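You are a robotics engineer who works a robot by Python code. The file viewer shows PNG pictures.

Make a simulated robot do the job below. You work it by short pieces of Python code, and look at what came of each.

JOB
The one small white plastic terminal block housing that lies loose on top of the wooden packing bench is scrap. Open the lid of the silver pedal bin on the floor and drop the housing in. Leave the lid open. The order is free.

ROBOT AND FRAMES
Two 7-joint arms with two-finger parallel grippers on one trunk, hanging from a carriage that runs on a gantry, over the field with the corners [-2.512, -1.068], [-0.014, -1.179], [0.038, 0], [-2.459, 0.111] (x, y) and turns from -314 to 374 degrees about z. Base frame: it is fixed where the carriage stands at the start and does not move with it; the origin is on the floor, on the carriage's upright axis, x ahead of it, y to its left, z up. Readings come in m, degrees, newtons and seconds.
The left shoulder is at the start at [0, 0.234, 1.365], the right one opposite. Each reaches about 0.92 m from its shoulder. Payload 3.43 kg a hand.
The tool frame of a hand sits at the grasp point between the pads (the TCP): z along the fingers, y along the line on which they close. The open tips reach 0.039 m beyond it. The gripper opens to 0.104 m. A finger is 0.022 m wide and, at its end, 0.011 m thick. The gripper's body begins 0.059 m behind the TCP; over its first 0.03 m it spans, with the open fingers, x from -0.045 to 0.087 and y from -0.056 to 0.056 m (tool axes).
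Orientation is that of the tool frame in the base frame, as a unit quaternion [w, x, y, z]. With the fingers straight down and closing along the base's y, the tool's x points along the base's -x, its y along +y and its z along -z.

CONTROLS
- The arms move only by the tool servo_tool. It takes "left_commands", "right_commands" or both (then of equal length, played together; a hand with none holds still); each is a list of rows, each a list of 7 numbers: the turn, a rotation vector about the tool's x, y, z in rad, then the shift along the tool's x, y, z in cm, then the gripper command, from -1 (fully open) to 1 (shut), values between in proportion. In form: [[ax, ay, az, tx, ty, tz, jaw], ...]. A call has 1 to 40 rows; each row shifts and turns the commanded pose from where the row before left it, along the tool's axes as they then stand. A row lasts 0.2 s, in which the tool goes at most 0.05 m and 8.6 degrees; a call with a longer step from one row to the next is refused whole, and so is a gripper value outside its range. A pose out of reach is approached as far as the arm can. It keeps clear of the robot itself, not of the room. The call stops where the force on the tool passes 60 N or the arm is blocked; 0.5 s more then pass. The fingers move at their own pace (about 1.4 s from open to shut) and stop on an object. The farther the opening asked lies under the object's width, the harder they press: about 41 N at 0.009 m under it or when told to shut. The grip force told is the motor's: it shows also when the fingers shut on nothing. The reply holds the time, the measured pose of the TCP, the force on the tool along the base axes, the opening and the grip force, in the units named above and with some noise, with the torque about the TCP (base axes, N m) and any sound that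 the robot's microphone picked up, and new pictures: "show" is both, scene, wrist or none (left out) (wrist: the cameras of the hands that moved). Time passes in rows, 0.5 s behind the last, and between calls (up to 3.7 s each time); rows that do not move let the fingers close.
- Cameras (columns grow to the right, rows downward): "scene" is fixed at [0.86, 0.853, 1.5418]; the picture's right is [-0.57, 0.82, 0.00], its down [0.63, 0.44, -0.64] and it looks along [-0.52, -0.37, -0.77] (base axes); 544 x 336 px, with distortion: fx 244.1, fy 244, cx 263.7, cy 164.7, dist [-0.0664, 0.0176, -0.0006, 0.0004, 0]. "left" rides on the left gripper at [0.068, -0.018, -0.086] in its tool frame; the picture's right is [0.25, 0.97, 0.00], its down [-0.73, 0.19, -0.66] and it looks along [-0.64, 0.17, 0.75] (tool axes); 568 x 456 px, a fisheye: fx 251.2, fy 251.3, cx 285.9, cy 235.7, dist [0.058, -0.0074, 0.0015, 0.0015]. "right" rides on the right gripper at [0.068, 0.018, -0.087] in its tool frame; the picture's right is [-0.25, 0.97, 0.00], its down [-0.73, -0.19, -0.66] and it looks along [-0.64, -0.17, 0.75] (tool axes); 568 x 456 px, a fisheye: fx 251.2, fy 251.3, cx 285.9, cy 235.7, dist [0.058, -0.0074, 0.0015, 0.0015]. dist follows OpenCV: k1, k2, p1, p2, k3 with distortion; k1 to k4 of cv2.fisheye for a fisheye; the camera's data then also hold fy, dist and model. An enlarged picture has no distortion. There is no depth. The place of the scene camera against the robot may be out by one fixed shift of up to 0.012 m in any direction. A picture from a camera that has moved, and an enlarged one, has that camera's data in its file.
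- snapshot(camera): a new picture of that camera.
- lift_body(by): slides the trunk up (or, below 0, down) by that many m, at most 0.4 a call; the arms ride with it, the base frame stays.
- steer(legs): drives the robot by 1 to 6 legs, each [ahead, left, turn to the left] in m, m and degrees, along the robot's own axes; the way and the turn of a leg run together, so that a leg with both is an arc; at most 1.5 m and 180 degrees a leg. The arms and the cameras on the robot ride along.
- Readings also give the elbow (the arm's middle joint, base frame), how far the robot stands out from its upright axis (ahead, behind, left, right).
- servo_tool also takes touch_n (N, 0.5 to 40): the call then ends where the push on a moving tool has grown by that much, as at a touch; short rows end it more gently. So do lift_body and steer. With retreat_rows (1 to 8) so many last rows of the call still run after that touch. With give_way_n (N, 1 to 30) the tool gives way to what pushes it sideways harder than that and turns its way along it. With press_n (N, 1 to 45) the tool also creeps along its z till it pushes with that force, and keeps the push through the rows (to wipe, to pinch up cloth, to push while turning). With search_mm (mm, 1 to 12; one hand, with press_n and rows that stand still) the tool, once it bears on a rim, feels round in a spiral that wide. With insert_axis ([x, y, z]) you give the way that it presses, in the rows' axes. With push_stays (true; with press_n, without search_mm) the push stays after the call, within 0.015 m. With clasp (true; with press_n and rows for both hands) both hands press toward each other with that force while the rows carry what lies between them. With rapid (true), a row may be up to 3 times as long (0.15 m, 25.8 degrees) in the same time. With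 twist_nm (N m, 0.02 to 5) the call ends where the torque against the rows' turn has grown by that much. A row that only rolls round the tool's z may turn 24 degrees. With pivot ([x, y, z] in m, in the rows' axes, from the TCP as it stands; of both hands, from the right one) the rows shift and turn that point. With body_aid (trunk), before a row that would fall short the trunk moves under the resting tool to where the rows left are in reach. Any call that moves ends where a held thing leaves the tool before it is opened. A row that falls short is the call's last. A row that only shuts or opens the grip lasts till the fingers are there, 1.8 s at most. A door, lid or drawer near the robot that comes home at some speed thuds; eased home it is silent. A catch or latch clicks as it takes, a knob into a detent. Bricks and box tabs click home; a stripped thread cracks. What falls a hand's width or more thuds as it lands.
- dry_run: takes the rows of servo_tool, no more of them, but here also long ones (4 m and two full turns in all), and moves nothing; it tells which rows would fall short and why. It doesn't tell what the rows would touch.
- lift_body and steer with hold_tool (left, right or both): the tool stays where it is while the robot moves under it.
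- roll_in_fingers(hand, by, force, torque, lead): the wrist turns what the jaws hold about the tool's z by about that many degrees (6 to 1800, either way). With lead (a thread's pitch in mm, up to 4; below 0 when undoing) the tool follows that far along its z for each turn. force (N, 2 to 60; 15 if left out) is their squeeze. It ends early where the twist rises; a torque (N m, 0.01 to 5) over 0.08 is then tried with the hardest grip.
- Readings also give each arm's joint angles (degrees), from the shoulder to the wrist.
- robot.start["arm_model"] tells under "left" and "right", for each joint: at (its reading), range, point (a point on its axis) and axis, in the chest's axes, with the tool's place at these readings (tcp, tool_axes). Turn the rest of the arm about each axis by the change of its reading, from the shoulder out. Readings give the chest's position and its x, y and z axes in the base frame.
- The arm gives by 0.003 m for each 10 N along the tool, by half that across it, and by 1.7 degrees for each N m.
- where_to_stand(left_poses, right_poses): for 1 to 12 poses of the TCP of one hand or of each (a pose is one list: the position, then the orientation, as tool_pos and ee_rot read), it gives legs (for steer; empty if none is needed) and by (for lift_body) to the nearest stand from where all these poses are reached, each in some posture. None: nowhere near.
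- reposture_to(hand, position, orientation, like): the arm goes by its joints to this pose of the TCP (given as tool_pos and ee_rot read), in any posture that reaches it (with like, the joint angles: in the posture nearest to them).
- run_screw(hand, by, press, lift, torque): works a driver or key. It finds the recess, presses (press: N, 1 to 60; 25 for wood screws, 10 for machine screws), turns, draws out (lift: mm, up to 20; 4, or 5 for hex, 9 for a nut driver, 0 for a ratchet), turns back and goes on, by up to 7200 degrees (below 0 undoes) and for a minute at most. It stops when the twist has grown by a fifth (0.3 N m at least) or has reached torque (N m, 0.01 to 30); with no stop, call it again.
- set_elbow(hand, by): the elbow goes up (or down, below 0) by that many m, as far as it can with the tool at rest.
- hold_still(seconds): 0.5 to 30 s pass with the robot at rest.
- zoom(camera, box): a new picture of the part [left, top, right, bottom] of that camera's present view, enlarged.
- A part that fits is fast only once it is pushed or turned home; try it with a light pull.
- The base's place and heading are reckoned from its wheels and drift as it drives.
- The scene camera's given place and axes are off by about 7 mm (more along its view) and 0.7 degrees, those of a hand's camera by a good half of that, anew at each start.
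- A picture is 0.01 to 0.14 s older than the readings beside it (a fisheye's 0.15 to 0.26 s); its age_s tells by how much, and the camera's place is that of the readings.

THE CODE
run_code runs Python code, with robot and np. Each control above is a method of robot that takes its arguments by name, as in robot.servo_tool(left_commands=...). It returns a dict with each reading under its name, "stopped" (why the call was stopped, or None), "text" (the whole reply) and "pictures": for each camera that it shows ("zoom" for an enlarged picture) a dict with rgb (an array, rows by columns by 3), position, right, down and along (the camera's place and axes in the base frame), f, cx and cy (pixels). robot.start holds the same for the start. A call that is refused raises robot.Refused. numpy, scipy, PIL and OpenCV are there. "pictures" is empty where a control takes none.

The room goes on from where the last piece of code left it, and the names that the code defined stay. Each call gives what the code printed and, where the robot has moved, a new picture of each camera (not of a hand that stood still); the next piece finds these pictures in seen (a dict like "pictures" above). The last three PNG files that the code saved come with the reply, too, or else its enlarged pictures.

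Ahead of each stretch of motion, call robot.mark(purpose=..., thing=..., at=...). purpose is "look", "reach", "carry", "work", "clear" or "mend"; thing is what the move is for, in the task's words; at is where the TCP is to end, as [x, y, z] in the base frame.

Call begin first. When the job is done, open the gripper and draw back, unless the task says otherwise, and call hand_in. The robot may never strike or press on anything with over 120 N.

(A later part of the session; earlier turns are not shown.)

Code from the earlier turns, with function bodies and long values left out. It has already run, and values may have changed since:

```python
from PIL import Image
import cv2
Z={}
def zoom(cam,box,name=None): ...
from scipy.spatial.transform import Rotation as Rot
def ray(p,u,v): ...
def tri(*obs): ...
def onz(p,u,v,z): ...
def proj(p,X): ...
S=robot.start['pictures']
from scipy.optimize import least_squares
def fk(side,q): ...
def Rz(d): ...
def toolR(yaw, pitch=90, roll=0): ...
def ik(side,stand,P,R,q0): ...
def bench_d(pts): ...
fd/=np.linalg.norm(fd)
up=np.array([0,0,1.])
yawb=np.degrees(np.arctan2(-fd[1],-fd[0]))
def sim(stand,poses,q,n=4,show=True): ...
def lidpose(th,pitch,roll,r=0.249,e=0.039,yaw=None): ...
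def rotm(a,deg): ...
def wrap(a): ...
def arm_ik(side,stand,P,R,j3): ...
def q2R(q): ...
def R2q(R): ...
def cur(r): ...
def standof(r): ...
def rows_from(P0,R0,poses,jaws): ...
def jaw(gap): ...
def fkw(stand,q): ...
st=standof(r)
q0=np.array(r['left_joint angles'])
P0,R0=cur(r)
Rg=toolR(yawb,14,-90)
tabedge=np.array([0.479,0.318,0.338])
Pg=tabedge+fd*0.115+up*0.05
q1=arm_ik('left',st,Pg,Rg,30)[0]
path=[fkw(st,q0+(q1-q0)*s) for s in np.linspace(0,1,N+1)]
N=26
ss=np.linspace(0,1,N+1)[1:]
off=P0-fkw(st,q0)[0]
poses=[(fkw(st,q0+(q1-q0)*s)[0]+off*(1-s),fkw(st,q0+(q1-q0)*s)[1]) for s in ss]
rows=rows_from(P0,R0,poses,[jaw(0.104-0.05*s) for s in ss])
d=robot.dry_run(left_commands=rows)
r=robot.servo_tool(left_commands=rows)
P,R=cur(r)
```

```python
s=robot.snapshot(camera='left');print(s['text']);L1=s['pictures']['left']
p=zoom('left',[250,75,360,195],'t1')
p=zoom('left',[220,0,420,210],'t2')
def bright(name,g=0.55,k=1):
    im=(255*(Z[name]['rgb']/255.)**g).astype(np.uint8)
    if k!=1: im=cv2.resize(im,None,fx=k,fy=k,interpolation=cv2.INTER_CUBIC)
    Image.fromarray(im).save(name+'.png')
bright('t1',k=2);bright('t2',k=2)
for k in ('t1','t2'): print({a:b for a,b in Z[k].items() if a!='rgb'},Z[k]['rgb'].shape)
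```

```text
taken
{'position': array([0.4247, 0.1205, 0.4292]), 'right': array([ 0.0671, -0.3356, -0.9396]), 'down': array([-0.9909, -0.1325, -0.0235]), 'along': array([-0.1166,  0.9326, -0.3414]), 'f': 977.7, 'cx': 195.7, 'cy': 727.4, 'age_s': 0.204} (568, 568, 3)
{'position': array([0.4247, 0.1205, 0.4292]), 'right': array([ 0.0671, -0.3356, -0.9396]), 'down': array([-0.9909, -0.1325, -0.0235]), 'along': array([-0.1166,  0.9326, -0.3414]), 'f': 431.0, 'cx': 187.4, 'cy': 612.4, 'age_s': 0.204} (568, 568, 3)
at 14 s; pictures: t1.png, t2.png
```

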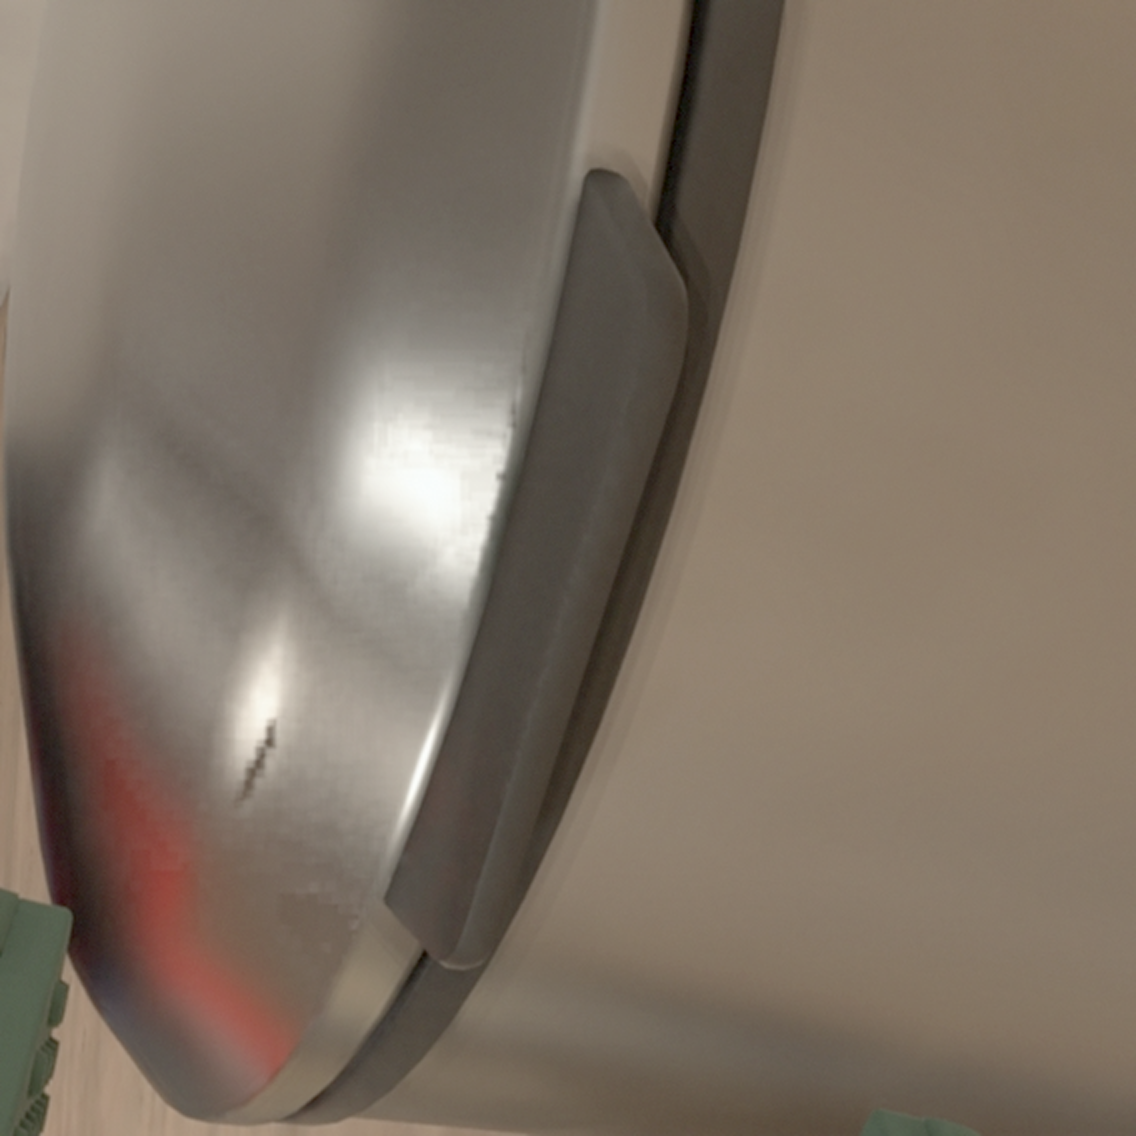

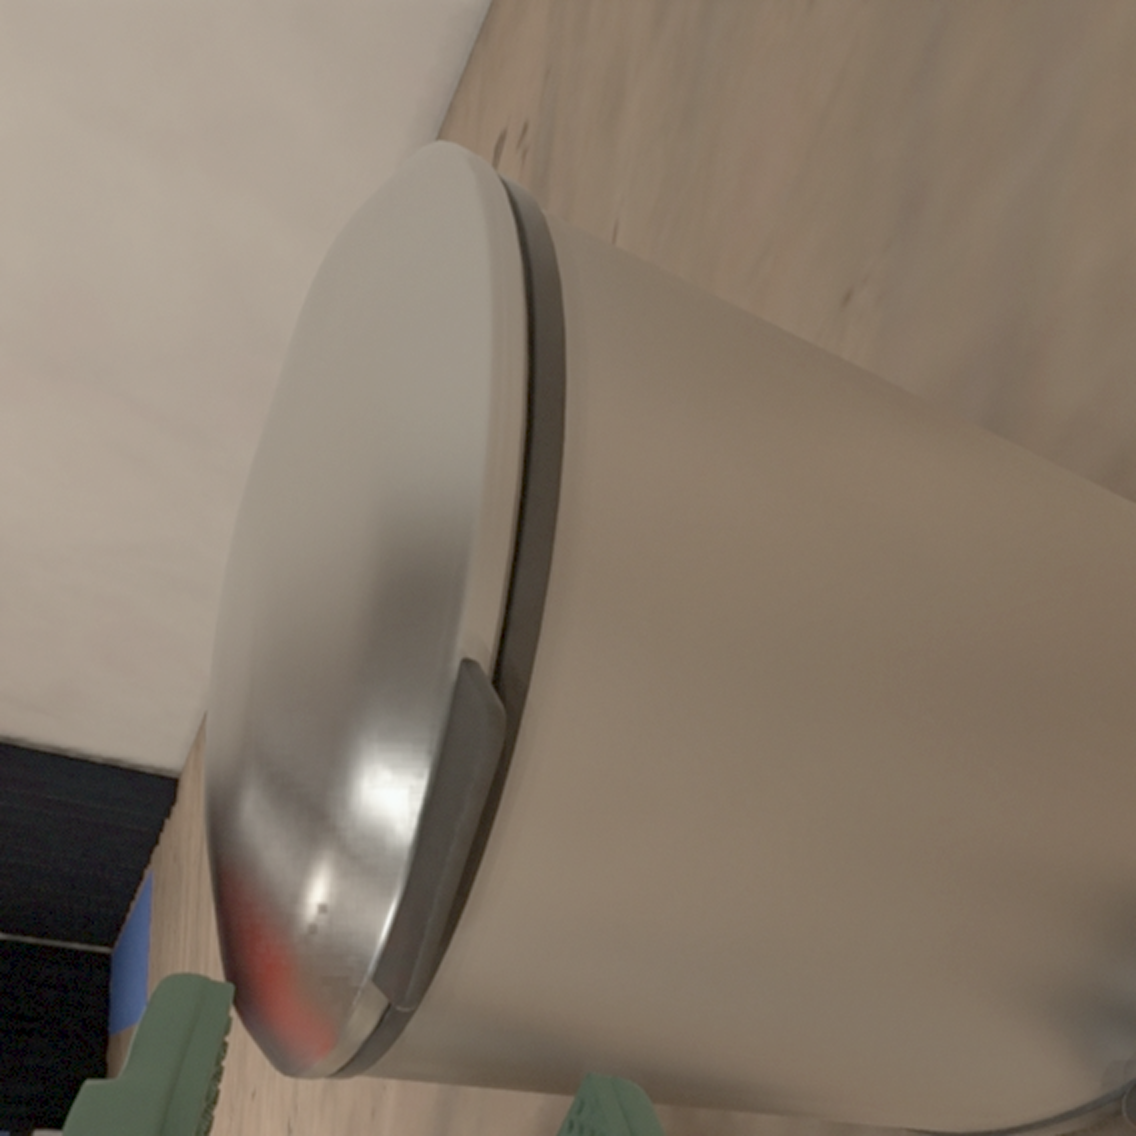

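```python
T1=Z['t1'];T2=Z['t2']
print('A root',tri((Z['lb'],222,209),(Z['rb'],227,259),(T1,386/2,900/2)))
print('B root',tri((Z['lb'],148,282),(Z['rb'],177,352),(T1,589/2,172/2)))
print('A root',tri((Z['lb'],222,209),(T1,386/2,900/2)))
print('B root',tri((Z['lb'],148,282),(T1,589/2,172/2)))
print('A out',tri((Z['lb'],194,184),(T1,447/2,962/2)))
print('B out',tri((Z['lb'],128,250),(T1,645/2,285/2)))
# lid rim outline
obs=[(Z['lb'],[(129,357),(140,298),(180,233),(290,196),(350,208),(440,312),(449,365),(432,440),(290,529),(200,503),(150,440)]),
     (Z['rb'],[(168,392),(185,450),(250,494),(320,472),(432,350),(444,290),(420,217),(360,192),(290,208),(250,236)]),
     (T2,[(500/2,180/2),(521/2,250/2),(527/2,380/2),(521/2,500/2),(506/2,620/2),(385/2,1012/2),(360/2,1052/2)])]
def res(v):
    o=[]
    for i,(p,pts) in enumerate(obs):
        z=v[2]+(0.003 if i<2 else 0)
        for uv in pts:
            X=onz(p,*uv,z);o.append((np.hypot(X[0]-v[0],X[1]-v[1])-v[3])*(0.5 if i==1 else 1))
    return o
f=least_squares(res,[0.56,0.43,0.33,0.12]);print(f.x,np.round(np.array(f.fun)*1000,1))
for z in (0.335,0.34,0.345):
    print(z,'root',onz(T1,386/2,900/2,z),onz(T1,589/2,172/2,z),'out',onz(T1,447/2,962/2,z),onz(T1,645/2,285/2,z),onz(T1,550/2,660/2,z))
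    print('  lb out',onz(Z['lb'],194,184,z),onz(Z['lb'],128,250,z),'root',onz(Z['lb'],222,209,z),onz(Z['lb'],148,282,z),'hinge',onz(Z['lb'],416,469,z),onz(Z['lb'],351,521,z))
p=zoom('scene',[215,248,260,275],'hz');bright('hz',k=2)
```

```text
A root (array([0.464 , 0.355 , 0.3481]), [0.0018, 0.0023, 0.001])
B root (array([0.5271, 0.3112, 0.3472]), [0.0022, 0.0009, 0.0021])
A root (array([0.4645, 0.3567, 0.3484]), [0.0002, 0.0002])
B root (array([0.5273, 0.3119, 0.3472]), [0.0021, 0.0021])
A out (array([0.4546, 0.3346, 0.3481]), [0.0003, 0.0003])
B out (array([0.5096, 0.2946, 0.3482]), [0.0021, 0.0021])
[0.5674 0.4313 0.3396 0.1269] [-0.6 -0.5  1.7 -1.2 -0.3 -1.2 -0.4  0.2  0.4  2.9 -1.2  0.3 -2.8 -1.
 -3.2  1.2  1.1  0.9  0.5  1.3  1.1  0.4  0.1 -0.4  0.3  0.9 -0.9  0.1]
0.335 root [0.4713 0.3959 0.335 ] [0.5456 0.3411 0.335 ] out [0.4598 0.3693 0.335 ] [0.5264 0.3236 0.335 ] [0.492  0.3419 0.335 ]
  lb out [0.4567 0.3339 0.335 ] [0.5108 0.294  0.335 ] root [0.467  0.3564 0.335 ] [0.5286 0.3117 0.335 ] hinge [0.6148 0.5536 0.335 ] [0.6736 0.5131 0.335 ]
0.34 root [0.4688 0.3813 0.34  ] [0.5392 0.3294 0.34  ] out [0.458  0.3561 0.34  ] [0.521  0.3128 0.34  ] [0.4884 0.3302 0.34  ]
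  lb out [0.4558 0.3342 0.34  ] [0.5095 0.2946 0.34  ] root [0.466  0.3565 0.34  ] [0.5272 0.3121 0.34  ] hinge [0.6129 0.5526 0.34  ] [0.6714 0.5124 0.34  ]
0.345 root [0.4664 0.3667 0.345 ] [0.5328 0.3177 0.345 ] out [0.4561 0.3428 0.345 ] [0.5156 0.302  0.345 ] [0.4849 0.3184 0.345 ]
  lb out [0.4548 0.3344 0.345 ] [0.5083 0.2951 0.345 ] root [0.465  0.3567 0.345 ] [0.5259 0.3125 0.345 ] hinge [0.6111 0.5516 0.345 ] [0.6692 0.5116 0.345 ]
at 14 s; pictures: hz.png
```

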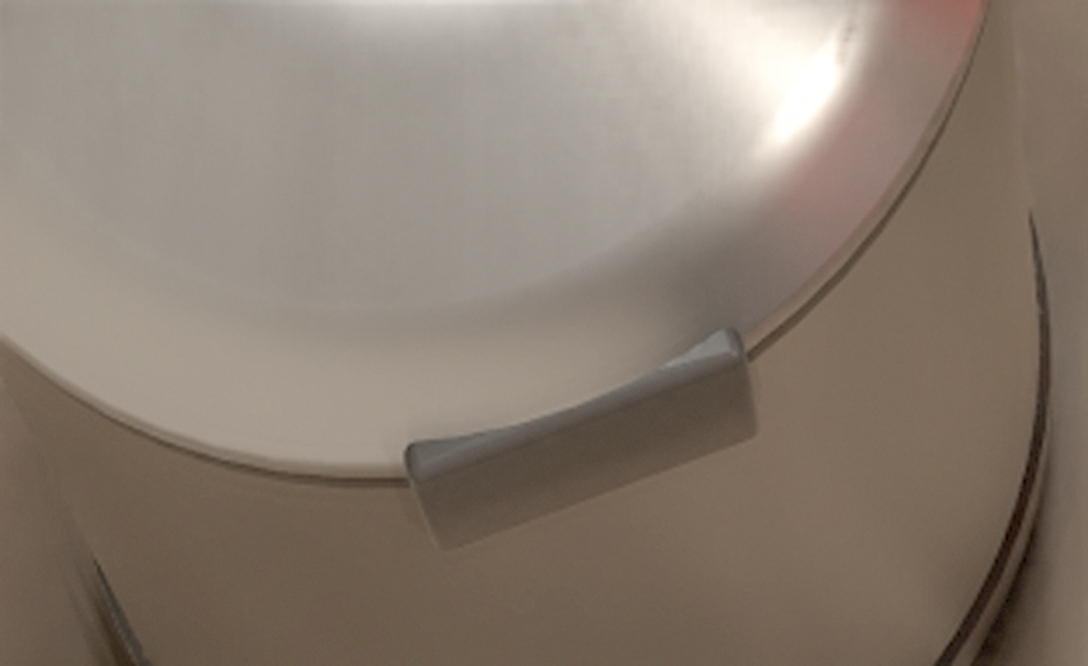

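```python
def camtool(p,P,R):
    q=dict(p);q['position']=R.T@(p['position']-P)
    for k in ('right','down','along'): q[k]=R.T@p[k]
    return q
def ony(p,u,v,y):
    o,d=ray(p,u,v);return o+d*(y-o[1])/d[1]
c0=camtool(S['left'],np.array(robot.start['left_tool_pos']),q2R(robot.start['left_ee_rot']))
c1=camtool(L1,P,R)
print(c0['position'],c1['position'])
print(ony(c0,203,151,-0.052),ony(c0,382,195,0.052))
print(ony(c1,244,168,-0.0268),ony(c1,347,194,0.0268))
yawb=54.4;fd=-np.array([np.cos(np.radians(yawb)),np.sin(np.radians(yawb)),0])
Hh=np.array([0.6405,0.5335,0.341])
def lidpose(th,pitch,r=0.257,h=0.004,e=0.039):
    c,s=np.cos(np.radians(th)),np.sin(np.radians(th))
    tip=Hh+r*(fd*c+up*s)+h*(up*c-fd*s)
    R=toolR(yawb,pitch,-90);return tip-R[:,2]*e,R
def interp(a,b,n,ease=False):
    rv=Rot.from_matrix(a[1].T@b[1]).as_rotvec();ss=np.linspace(0,1,n+1)[1:]
    if ease: ss=ss*ss*(3-2*ss)
    return [(a[0]+(b[0]-a[0])*s,a[1]@Rot.from_rotvec(rv*s).as_matrix()) for s in ss]
G=lidpose(0,8);pre=lidpose(0,8,r=0.285)
print(G[0],pre[0])
poses=interp((P,R),pre,3)+interp(pre,G,2)+[lidpose(t,np.interp(t,[0,30,80,110],[8,30,76,86])) for t in range(5,111,5)]
print(robot.dry_run(left_commands=rows_from(P,R,poses,0.5))['text'])
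```

```text
[ 0.0685 -0.0163 -0.0851] [ 0.069  -0.0168 -0.087 ]
[ 0.0009 -0.052   0.0589] [0.0145 0.052  0.0286]
[-0.0228 -0.0268  0.0925] [0.0168 0.0268 0.0135]
[0.4684 0.2931 0.3504] [0.4521 0.2704 0.3504]
every row is in reach
at 14 s; pictures: scene
```

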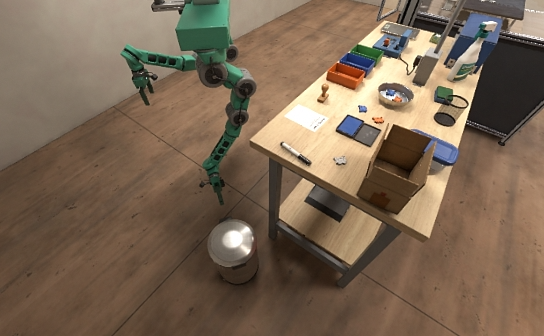

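```python
def onx(p,u,v,x):
    o,d=ray(p,u,v);return o+d*(x-o[0])/d[0]
for x in (0.008,0.011):
    print(onx(c0,203,151,x),onx(c0,382,195,x))
    print(onx(c1,244,168,x),onx(c1,347,194,x))
p=zoom('left',[190,150,400,340],'f');bright('f',k=2)
```

```text
[ 0.008  -0.0482  0.0437] [0.008  0.0602 0.0422]
[ 0.008  -0.0235  0.0323] [0.008  0.0341 0.0303]
[ 0.011  -0.0467  0.0373] [0.011  0.0564 0.0359]
[ 0.011  -0.0231  0.0264] [0.011  0.0316 0.0245]
at 14 s; pictures: f.png
```

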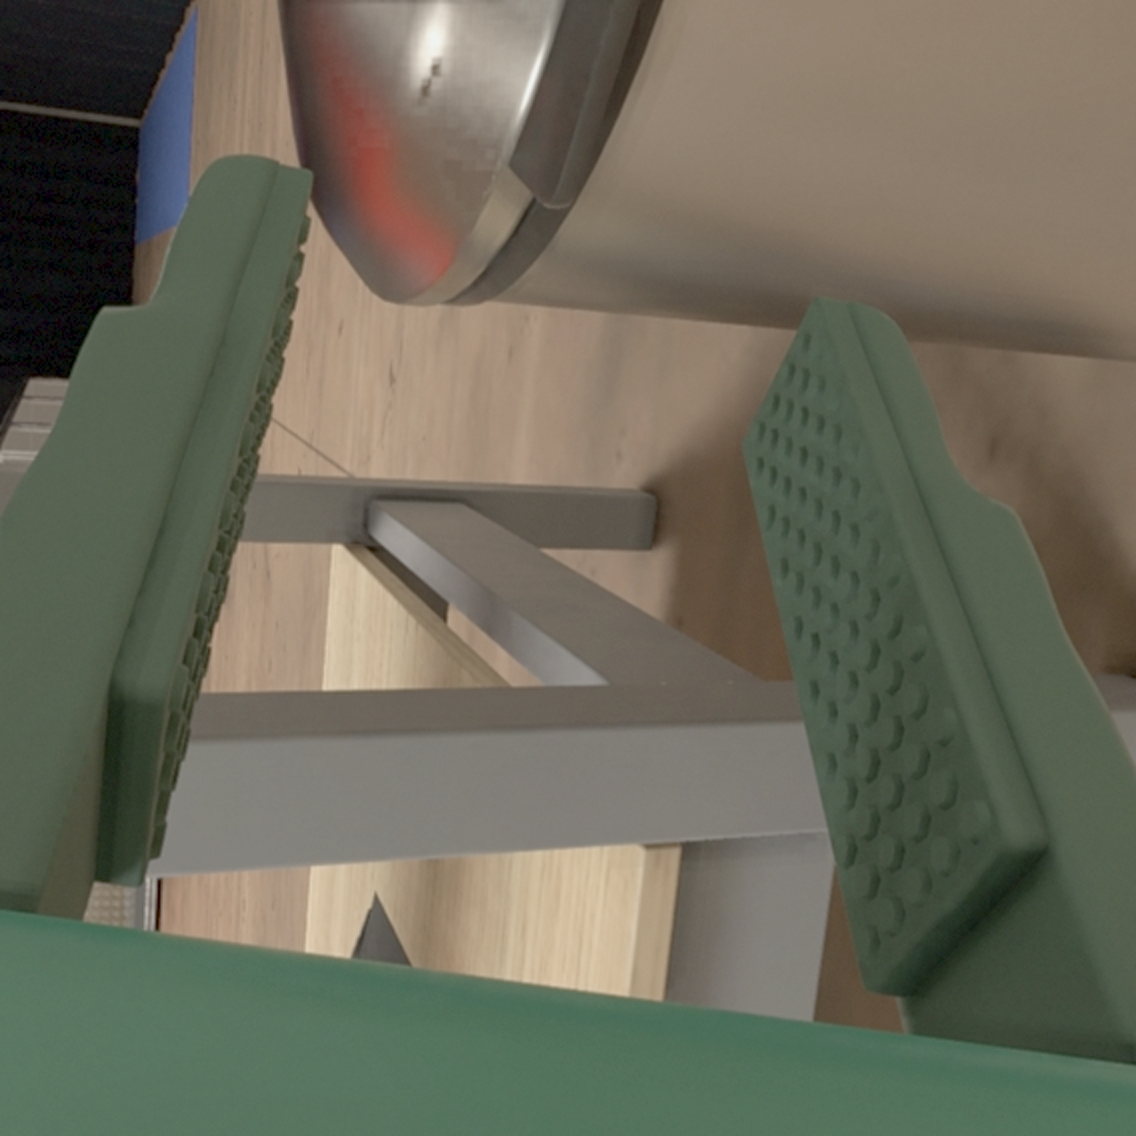

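```python
Hh=np.array([0.6405,0.5335,0.344])
pre=lidpose(0,8,r=0.29,e=0.02)
poses=interp((P,R),pre,6,ease=True)
robot.mark(purpose='reach',thing='lid of the silver pedal bin',at=[float(x) for x in pre[0]])
r=robot.servo_tool(left_commands=rows_from(P,R,poses,jaw(0.02)));print(r['text'])
P,R=cur(r);print(P-pre[0],np.degrees(Rot.from_matrix(pre[1].T@R).as_rotvec()))
p=zoom('left',[215,95,385,265],'t3');bright('t3',k=2)
```

```text
time: 15.3
left_tool_pos: [0.4599, 0.2807, 0.3496]
left_ee_rot: [-0.625, 0.719, -0.229, 0.2]
left_ft_force: [-1.0, -0.5, 0.3]
left_wrist_torque: [-0.02, 0.02, -0.02]
left_finger_gap: 0.0192
left_grasp_force: 0.0
left_joint angles: [46.5, -30.6, 36.0, 24.6, 43.0, 80.0, 39.8]
left_elbow: [0.1795, 0.1166, 0.7253]
right_tool_pos: [0.2877, -0.3407, 0.7898]
right_ee_rot: [0.0, 0.426, 0.905, 0.0]
right_ft_force: [0.1, -0.2, -0.1]
right_wrist_torque: [-0.03, 0.0, 0.01]
right_finger_gap: 0.1041
right_grasp_force: 0.0
right_joint angles: [-30.9, -16.4, 91.0, 43.7, 104.9, 164.8, 135.8]
right_elbow: [-0.0407, -0.2251, 0.8605]
left joints allow a turn about the tool's z of: [210.0, -130.0]
trunk travel left (down, up): [-0.032, 0.608]
robot x, y, heading: [0.0247, -0.0307, -50.2]
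stands out: [0.466, 0.143, 0.561, 0.337]
chest position: [0.0275, -0.034, 1.0201]
chest axes: [[0.6372, -0.7707, 0.0001], [0.7707, 0.6372, 0.0], [-0.0001, 0.0, 1.0]]
[-0.0003 -0.0009 -0.0012] [ 0.0233 -0.1869 -0.1043]
at 15 s; pictures: scene, left, t3.png
```

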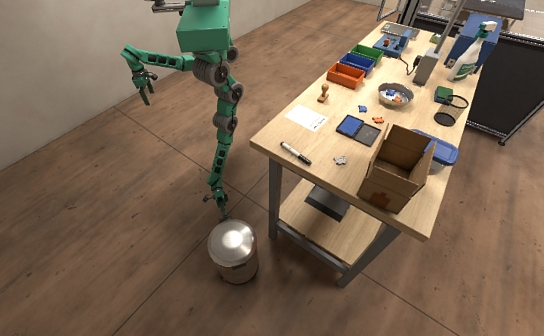

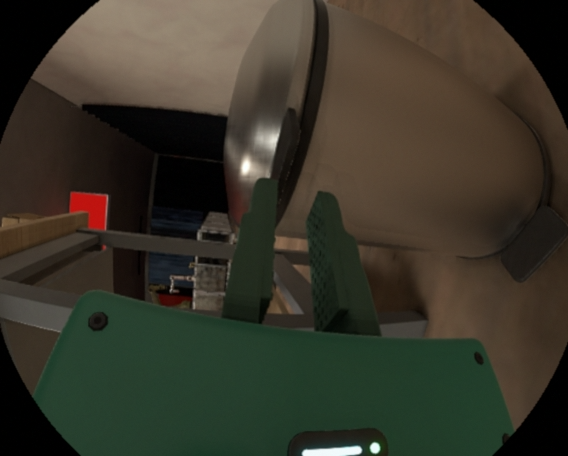

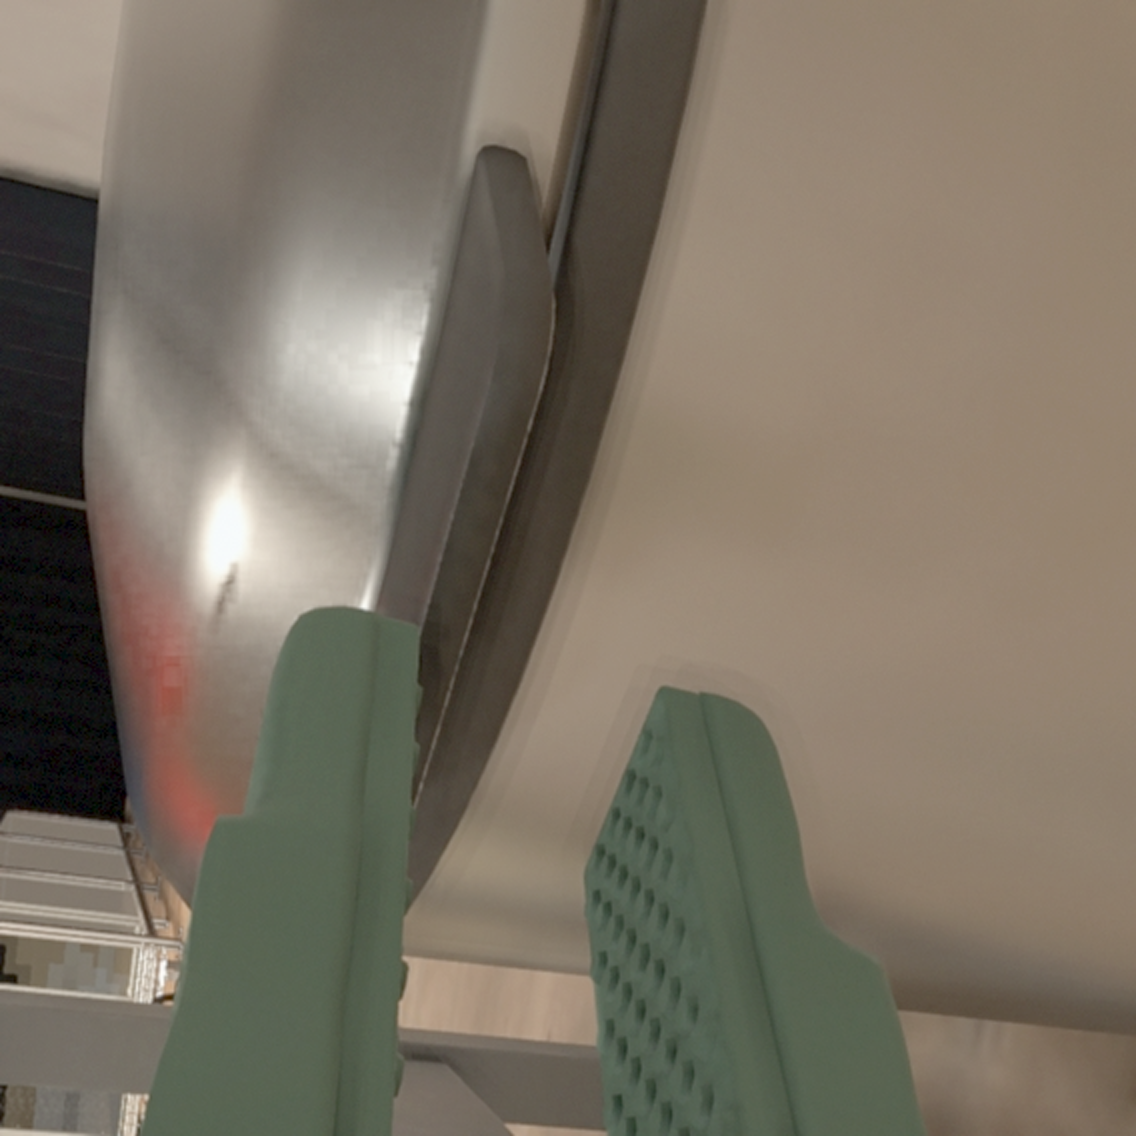

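```python
T3=Z['t3'];c3=camtool(T3,P,R)
print(c3['position'])
ta=onx(c3,419/2,627/2,0.011);tb=onx(c3,662/2,686/2,0.011);tc=onx(c3,585/2,875/2,-0.011)
print('tips tool',ta,tb,tc)
print('tips world',P+R@ta,P+R@tb,P+R@tc)
print('B root',tri((T3,480/2,150/2),(T1,589/2,172/2)),tri((T3,480/2,150/2),(T1,589/2,172/2),(Z['lb'],148,282)))
def onplane(p,u,v,X0,n):
    o,d=ray(p,u,v);return o+d*((X0-o)@n)/(d@n)
lat=np.cross(up,-fd)
def loc(X): return np.array([(X-Hh)@fd,(X-Hh)@lat,X[2]])
for rr in (0.266,0.271,0.276):
    X0=Hh+fd*rr
    print(rr,'T3 top',[loc(onplane(T3,u/2,v/2,X0,fd)) for u,v in [(485,400),(430,600)]],'bot',[loc(onplane(T3,u/2,v/2,X0,fd)) for u,v in [(540,390),(420,785)]])
    print(rr,'T1 top',[loc(onplane(T1,u/2,v/2,X0,fd)) for u,v in [(625,420),(480,870)]],'bot',[loc(onplane(T1,u/2,v/2,X0,fd)) for u,v in [(672,400),(505,900)]])
print([loc(P+R@t) for t in (ta,tb,tc)])
```

```text
[ 0.0669 -0.0178 -0.0876]
tips tool [ 0.011  -0.0072  0.0171] [0.011  0.0131 0.0167] [-0.011   0.0137  0.0193]
tips world [0.4793 0.289  0.3544] [0.4774 0.2863 0.3344] [0.461  0.3011 0.3334]
B root (array([0.5209, 0.2984, 0.3528]), [0.0013, 0.0013]) (array([0.5265, 0.3119, 0.3484]), [0.0013, 0.0027, 0.0017])
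0.266 T3 top [array([ 0.266 , -0.02  ,  0.3473]), array([0.266 , 0.0004, 0.3474])] bot [array([ 0.266 , -0.0219,  0.3427]), array([0.266 , 0.0224, 0.3431])]
0.266 T1 top [array([ 0.266 , -0.0226,  0.3451]), array([0.266 , 0.0253, 0.3459])] bot [array([ 0.266 , -0.0252,  0.3409]), array([0.266 , 0.0285, 0.3419])]
0.271 T3 top [array([ 0.271 , -0.0219,  0.3486]), array([ 0.271 , -0.0023,  0.3487])] bot [array([ 0.271 , -0.0237,  0.3441]), array([0.271 , 0.0189, 0.3445])]
0.271 T1 top [array([ 0.271 , -0.0236,  0.3472]), array([0.271, 0.023, 0.348])] bot [array([ 0.271 , -0.0262,  0.3432]), array([0.271 , 0.0261, 0.3441])]
0.276 T3 top [array([ 0.276 , -0.0237,  0.3498]), array([ 0.276 , -0.0049,  0.3499])] bot [array([ 0.276 , -0.0254,  0.3455]), array([0.276 , 0.0154, 0.3459])]
0.276 T1 top [array([ 0.276 , -0.0247,  0.3494]), array([0.276 , 0.0207, 0.3502])] bot [array([ 0.276 , -0.0272,  0.3454]), array([0.276 , 0.0237, 0.3463])]
[array([ 0.2927, -0.0112,  0.3544]), array([ 0.2959, -0.0113,  0.3344]), array([0.2935, 0.0107, 0.3334])]
at 15 s; pictures: none, as the robot has not moved
```

```python
Hh=np.array([0.6405,0.5335,0.344])
def lp(th,pitch,r=0.2545): return lidpose(th,pitch,r=r,h=0.006,e=0.0185)
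G=lp(0,8);m=lp(0,8,0.278)
poses=[m,lp(0,8,0.264),lp(0,8,0.257),G,G]
robot.mark(purpose='reach',thing='lid of the silver pedal bin',at=[float(x) for x in G[0]])
r=robot.servo_tool(left_commands=rows_from(*pre,poses,[jaw(0.02)]*3+[jaw(0.013)]*2));print(r['text'])
P,R=cur(r);print(P-G[0],np.degrees(Rot.from_matrix(G[1].T@R).as_rotvec()))
p=zoom('left',[235,115,365,245],'t4');bright('t4',k=2)
```

```text
time: 16.4
left_tool_pos: [0.4775, 0.3052, 0.3535]
left_ee_rot: [-0.628, 0.716, -0.228, 0.202]
left_ft_force: [-7.5, -9.4, 12.1]
left_wrist_torque: [0.29, -0.18, 0.0]
left_finger_gap: 0.0131
left_grasp_force: 3.0
left_joint angles: [57.2, -28.2, 33.8, 26.8, 35.5, 73.3, 43.0]
left_elbow: [0.1869, 0.1125, 0.719]
right_tool_pos: [0.2872, -0.3427, 0.7906]
right_ee_rot: [0.001, 0.426, 0.905, 0.0]
right_ft_force: [-0.4, 0.3, 1.5]
right_wrist_torque: [-0.02, 0.03, 0.0]
right_finger_gap: 0.1041
right_grasp_force: 0.0
right_joint angles: [-30.9, -16.4, 92.1, 42.7, 104.8, 165.0, 135.7]
right_elbow: [-0.0407, -0.2251, 0.8605]
left joints allow a turn about the tool's z of: [220.0, -130.0]
trunk travel left (down, up): [-0.028, 0.612]
robot x, y, heading: [0.0246, -0.0308, -50.2]
stands out: [0.467, 0.122, 0.59, 0.339]
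chest position: [0.0264, -0.0353, 1.0183]
chest axes: [[0.6371, -0.7708, 0.0006], [0.7708, 0.6371, -0.0014], [0.0007, 0.0014, 1.0]]
[-0.0042 -0.0065  0.0009] [ 0.5609 -0.1042 -0.1816]
at 16 s; pictures: scene, left, t4.png
```

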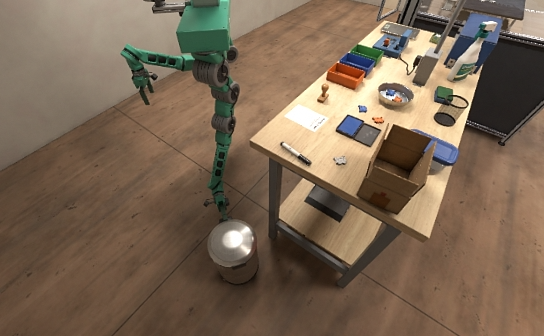

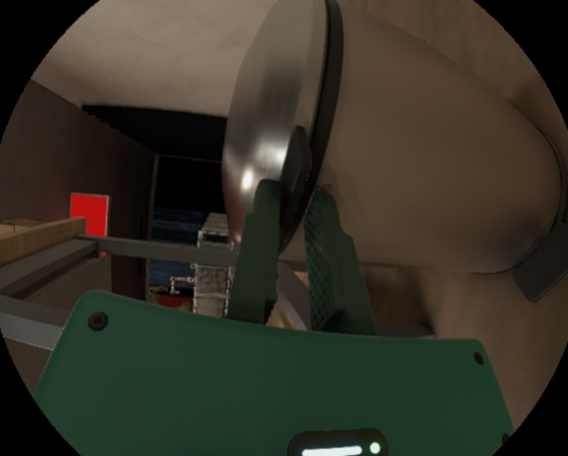

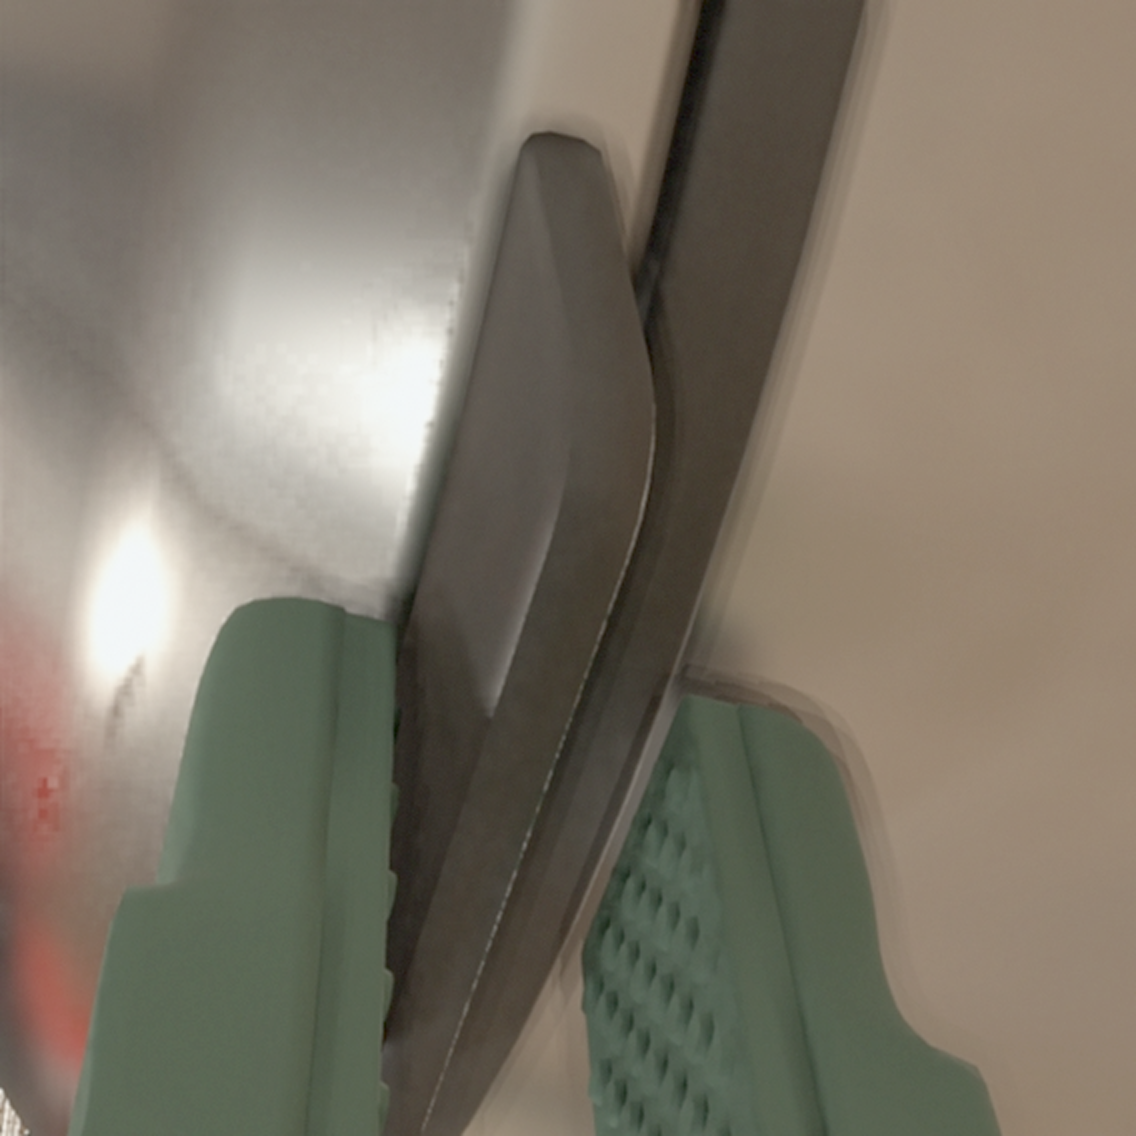

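```python
T4=Z['t4'];c4=camtool(T4,P,R);print(c4['position'],T4['position'])
ta=onx(c4,397/2,625/2,0.011);tb=onx(c4,688/2,696/2,0.011);tc=onx(c4,582/2,955/2,-0.011)
print('tips tool',ta,tb,tc);print([loc(P+R@t) for t in (ta,tb,tc)])
print('B root',[ (loc(x[0]),x[1]) for x in [tri((T4,525/2,140/2),(T3,480/2,150/2)),tri((T4,525/2,140/2),(T1,589/2,172/2))]])
for rr in (0.266,0.271,0.276,0.281):
    X0=Hh+fd*rr
    print(rr,'T4 top',[loc(onplane(T4,u/2,v/2,X0,fd)) for u,v in [(550,540),(492,715)]],'bot',[loc(onplane(T4,u/2,v/2,X0,fd)) for u,v in [(630,560),(430,1110)]])
print(loc(P+R[:,2]*0.0185))
p=zoom('scene',[200,185,270,290],'sb2')
p=zoom('left',[235,115,365,245],'t5');bright('t5',k=2)
```

```text
[ 0.0671 -0.016  -0.0868] [0.4833 0.1979 0.3808]
tips tool [ 0.011  -0.0039  0.0175] [0.011  0.0139 0.0171] [-0.011   0.0143  0.0195]
[array([ 0.2627, -0.0113,  0.3552]), array([ 0.2653, -0.0114,  0.3376]), array([0.263 , 0.0106, 0.3368])]
B root [(array([ 0.2404, -0.0333,  0.3489]), [0.0013, 0.0013]), (array([ 0.2748, -0.0424,  0.3587]), [0.0001, 0.0001])]
0.266 T4 top [array([ 0.266 , -0.0199,  0.349 ]), array([ 0.266 , -0.0084,  0.3491])] bot [array([ 0.266 , -0.0196,  0.3442]), array([0.266 , 0.0235, 0.3445])]
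0.271 T4 top [array([ 0.271 , -0.0223,  0.3506]), array([ 0.271 , -0.0114,  0.3507])] bot [array([ 0.271, -0.022,  0.346]), array([0.271 , 0.0188, 0.3463])]
0.276 T4 top [array([ 0.276 , -0.0247,  0.3522]), array([ 0.276 , -0.0144,  0.3523])] bot [array([ 0.276 , -0.0245,  0.3479]), array([0.276 , 0.0142, 0.3482])]
0.281 T4 top [array([ 0.281 , -0.0272,  0.3538]), array([ 0.281 , -0.0174,  0.3539])] bot [array([ 0.281 , -0.0269,  0.3498]), array([0.281 , 0.0096, 0.35  ])]
[ 0.2622 -0.0003  0.3511]
at 16 s; pictures: sb2.png, t5.png
```

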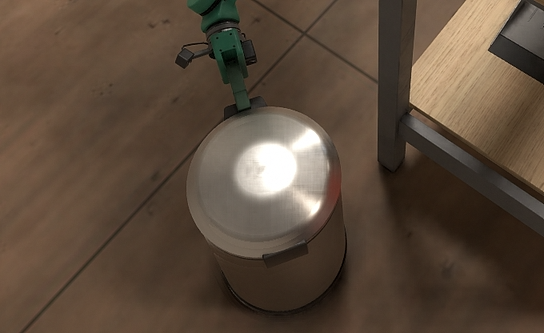

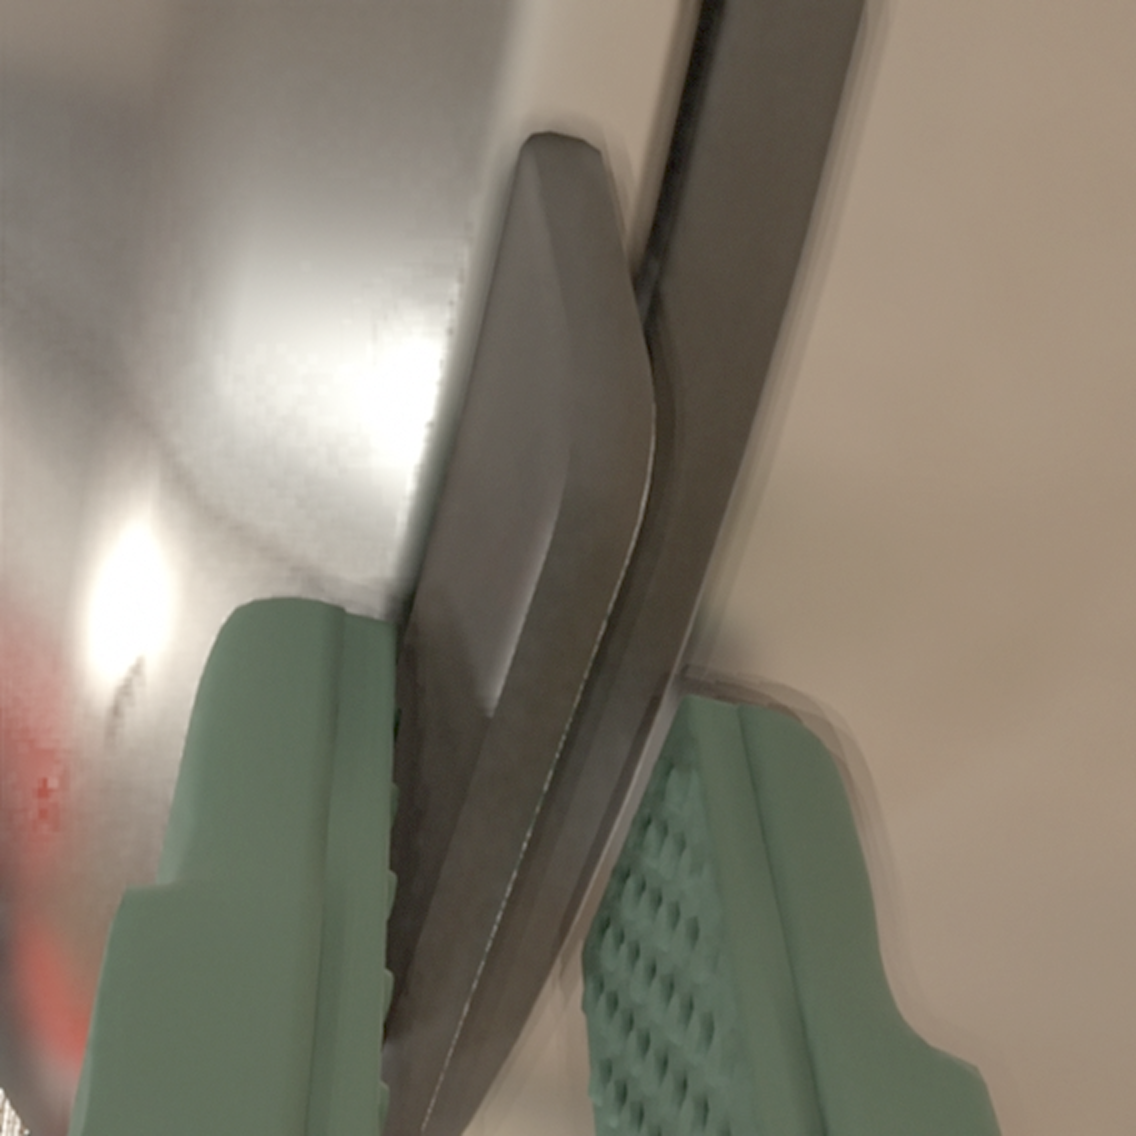

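```python
Hh=np.array([0.6405,0.5335,0.347])+fd*0.010
G2=lp(0,8,0.2545)
robot.mark(purpose='mend',thing='lid of the silver pedal bin',at=[float(x) for x in G2[0]])
r=robot.servo_tool(left_commands=rows_from(*G,[G2,G2,G2],jaw(0.013)));print(r['text'])
P,R=cur(r);print(P-G2[0],np.degrees(Rot.from_matrix(G2[1].T@R).as_rotvec()))
p=zoom('left',[235,115,365,245],'t6');bright('t6',k=2)
p=zoom('scene',[190,200,280,295],'b2')
```

```text
time: 17.1
left_tool_pos: [0.4761, 0.3048, 0.3528]
left_ee_rot: [-0.626, 0.718, -0.229, 0.201]
left_ft_force: [1.1, 0.1, 2.7]
left_mean force: [0.45, -0.13, 1.89]
left_wrist_torque: [0.09, 0.01, 0.0]
left_finger_gap: 0.0131
left_grasp_force: 2.1
left_joint angles: [55.9, -29.3, 34.6, 27.3, 37.2, 73.4, 42.3]
left_elbow: [0.1824, 0.1118, 0.7208]
right_tool_pos: [0.288, -0.3402, 0.7905]
right_ee_rot: [0.0, 0.426, 0.905, 0.0]
right_ft_force: [0.3, -0.8, 0.5]
right_mean force: [-0.18, 0.25, 0.07]
right_wrist_torque: [0.01, 0.05, -0.01]
right_finger_gap: 0.1041
right_grasp_force: 0.0
right_joint angles: [-30.9, -16.4, 92.2, 42.5, 104.7, 165.0, 135.6]
right_elbow: [-0.0407, -0.2251, 0.8605]
left joints allow a turn about the tool's z of: [220.0, -130.0]
trunk travel left (down, up): [-0.028, 0.612]
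robot x, y, heading: [0.0248, -0.0305, -50.2]
stands out: [0.466, 0.127, 0.588, 0.337]
chest position: [0.0275, -0.0331, 1.0172]
chest axes: [[0.6373, -0.7706, -0.0001], [0.7706, 0.6373, 0.0003], [-0.0002, -0.0003, 1.0]]
[ 0.0002  0.0013 -0.0028] [ 0.2036 -0.108  -0.1265]
at 17 s; pictures: scene, t6.png, b2.png
```

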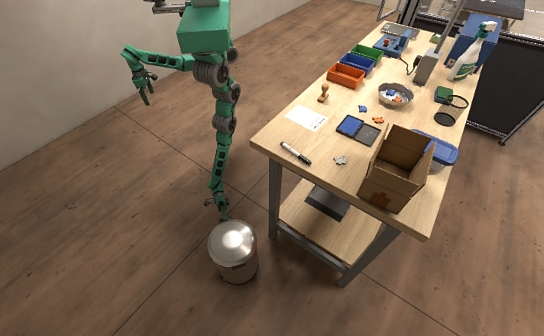

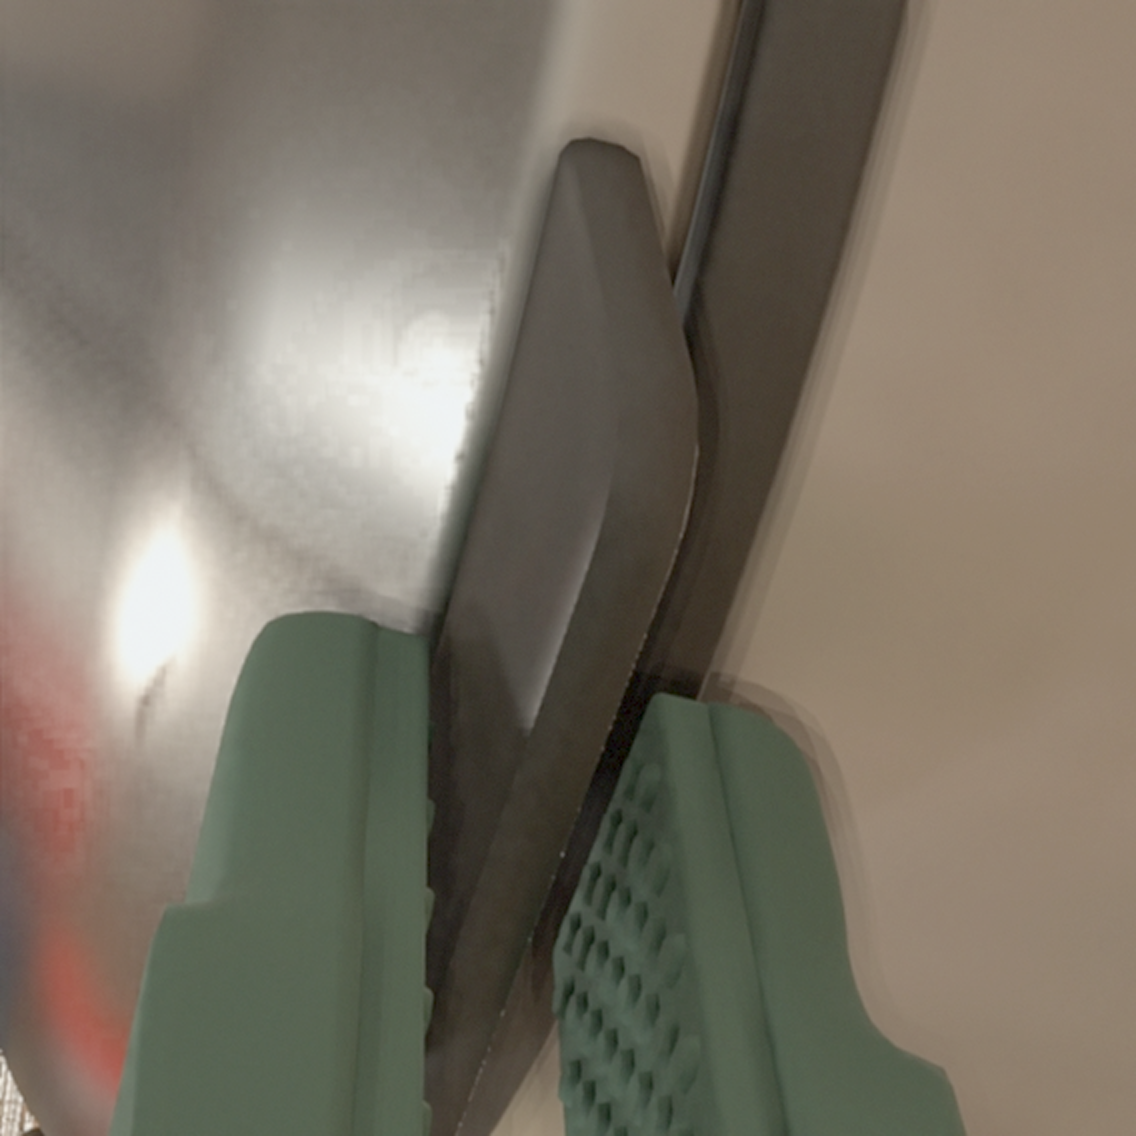

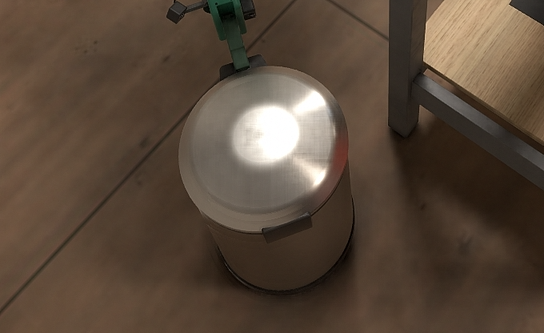

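```python
cmd=(G2[0]+np.array([0,0.001,-0.0022]),G2[1])
def pit(t): return np.interp(t,[0,30,80,110],[8,30,76,86])
ths=[1.5,4,8,13,18,23,28,33,38,43,47,50]
poses=[lp(t,pit(t),np.interp(t,[0,20],[0.2548,0.256])) for t in ths]
robot.mark(purpose='work',thing='lid of the silver pedal bin',at=[float(x) for x in poses[-1][0]])
r=robot.servo_tool(left_commands=rows_from(*cmd,poses,jaw(0.013)));print(r['text'])
cmd=poses[-1]
P,R=cur(r);print(P-cmd[0],np.degrees(Rot.from_matrix(cmd[1].T@R).as_rotvec()))
p=zoom('left',[235,115,365,245],'t7');bright('t7',k=2)
p=zoom('scene',[170,150,300,295],'b3')
```

```text
time: 20.0
left_tool_pos: [0.5329, 0.384, 0.5603]
left_ee_rot: [-0.339, 0.889, -0.287, 0.109]
left_ft_force: [1.2, -0.1, -0.6]
left_wrist_torque: [-0.01, -0.01, 0.0]
left_finger_gap: 0.0127
left_grasp_force: 0.7
left_joint angles: [82.5, -62.3, 67.8, 81.9, 145.4, 57.9, -75.7]
left_elbow: [0.1329, 0.0685, 0.7767]
right_tool_pos: [0.2885, -0.3411, 0.7909]
right_ee_rot: [0.0, 0.426, 0.905, 0.0]
right_ft_force: [-0.7, 0.3, -0.5]
right_wrist_torque: [0.02, 0.02, 0.0]
right_finger_gap: 0.1041
right_grasp_force: 0.0
right_joint angles: [-30.9, -16.4, 95.8, 38.9, 104.7, 165.0, 135.6]
right_elbow: [-0.0407, -0.2251, 0.8605]
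left joints allow a turn about the tool's z of: [100.0, -250.0]
trunk travel left (down, up): [-0.028, 0.612]
robot x, y, heading: [0.0247, -0.0306, -50.2]
stands out: [0.466, 0.121, 0.685, 0.337]
chest position: [0.0276, -0.0326, 1.0065]
chest axes: [[0.6372, -0.7707, 0.0], [0.7707, 0.6372, 0.0], [0.0, 0.0, 1.0]]
[-0.0015 -0.0013 -0.0005] [0.132  0.0772 0.1544]
at 20 s; pictures: scene, left, t7.png, b3.png
```

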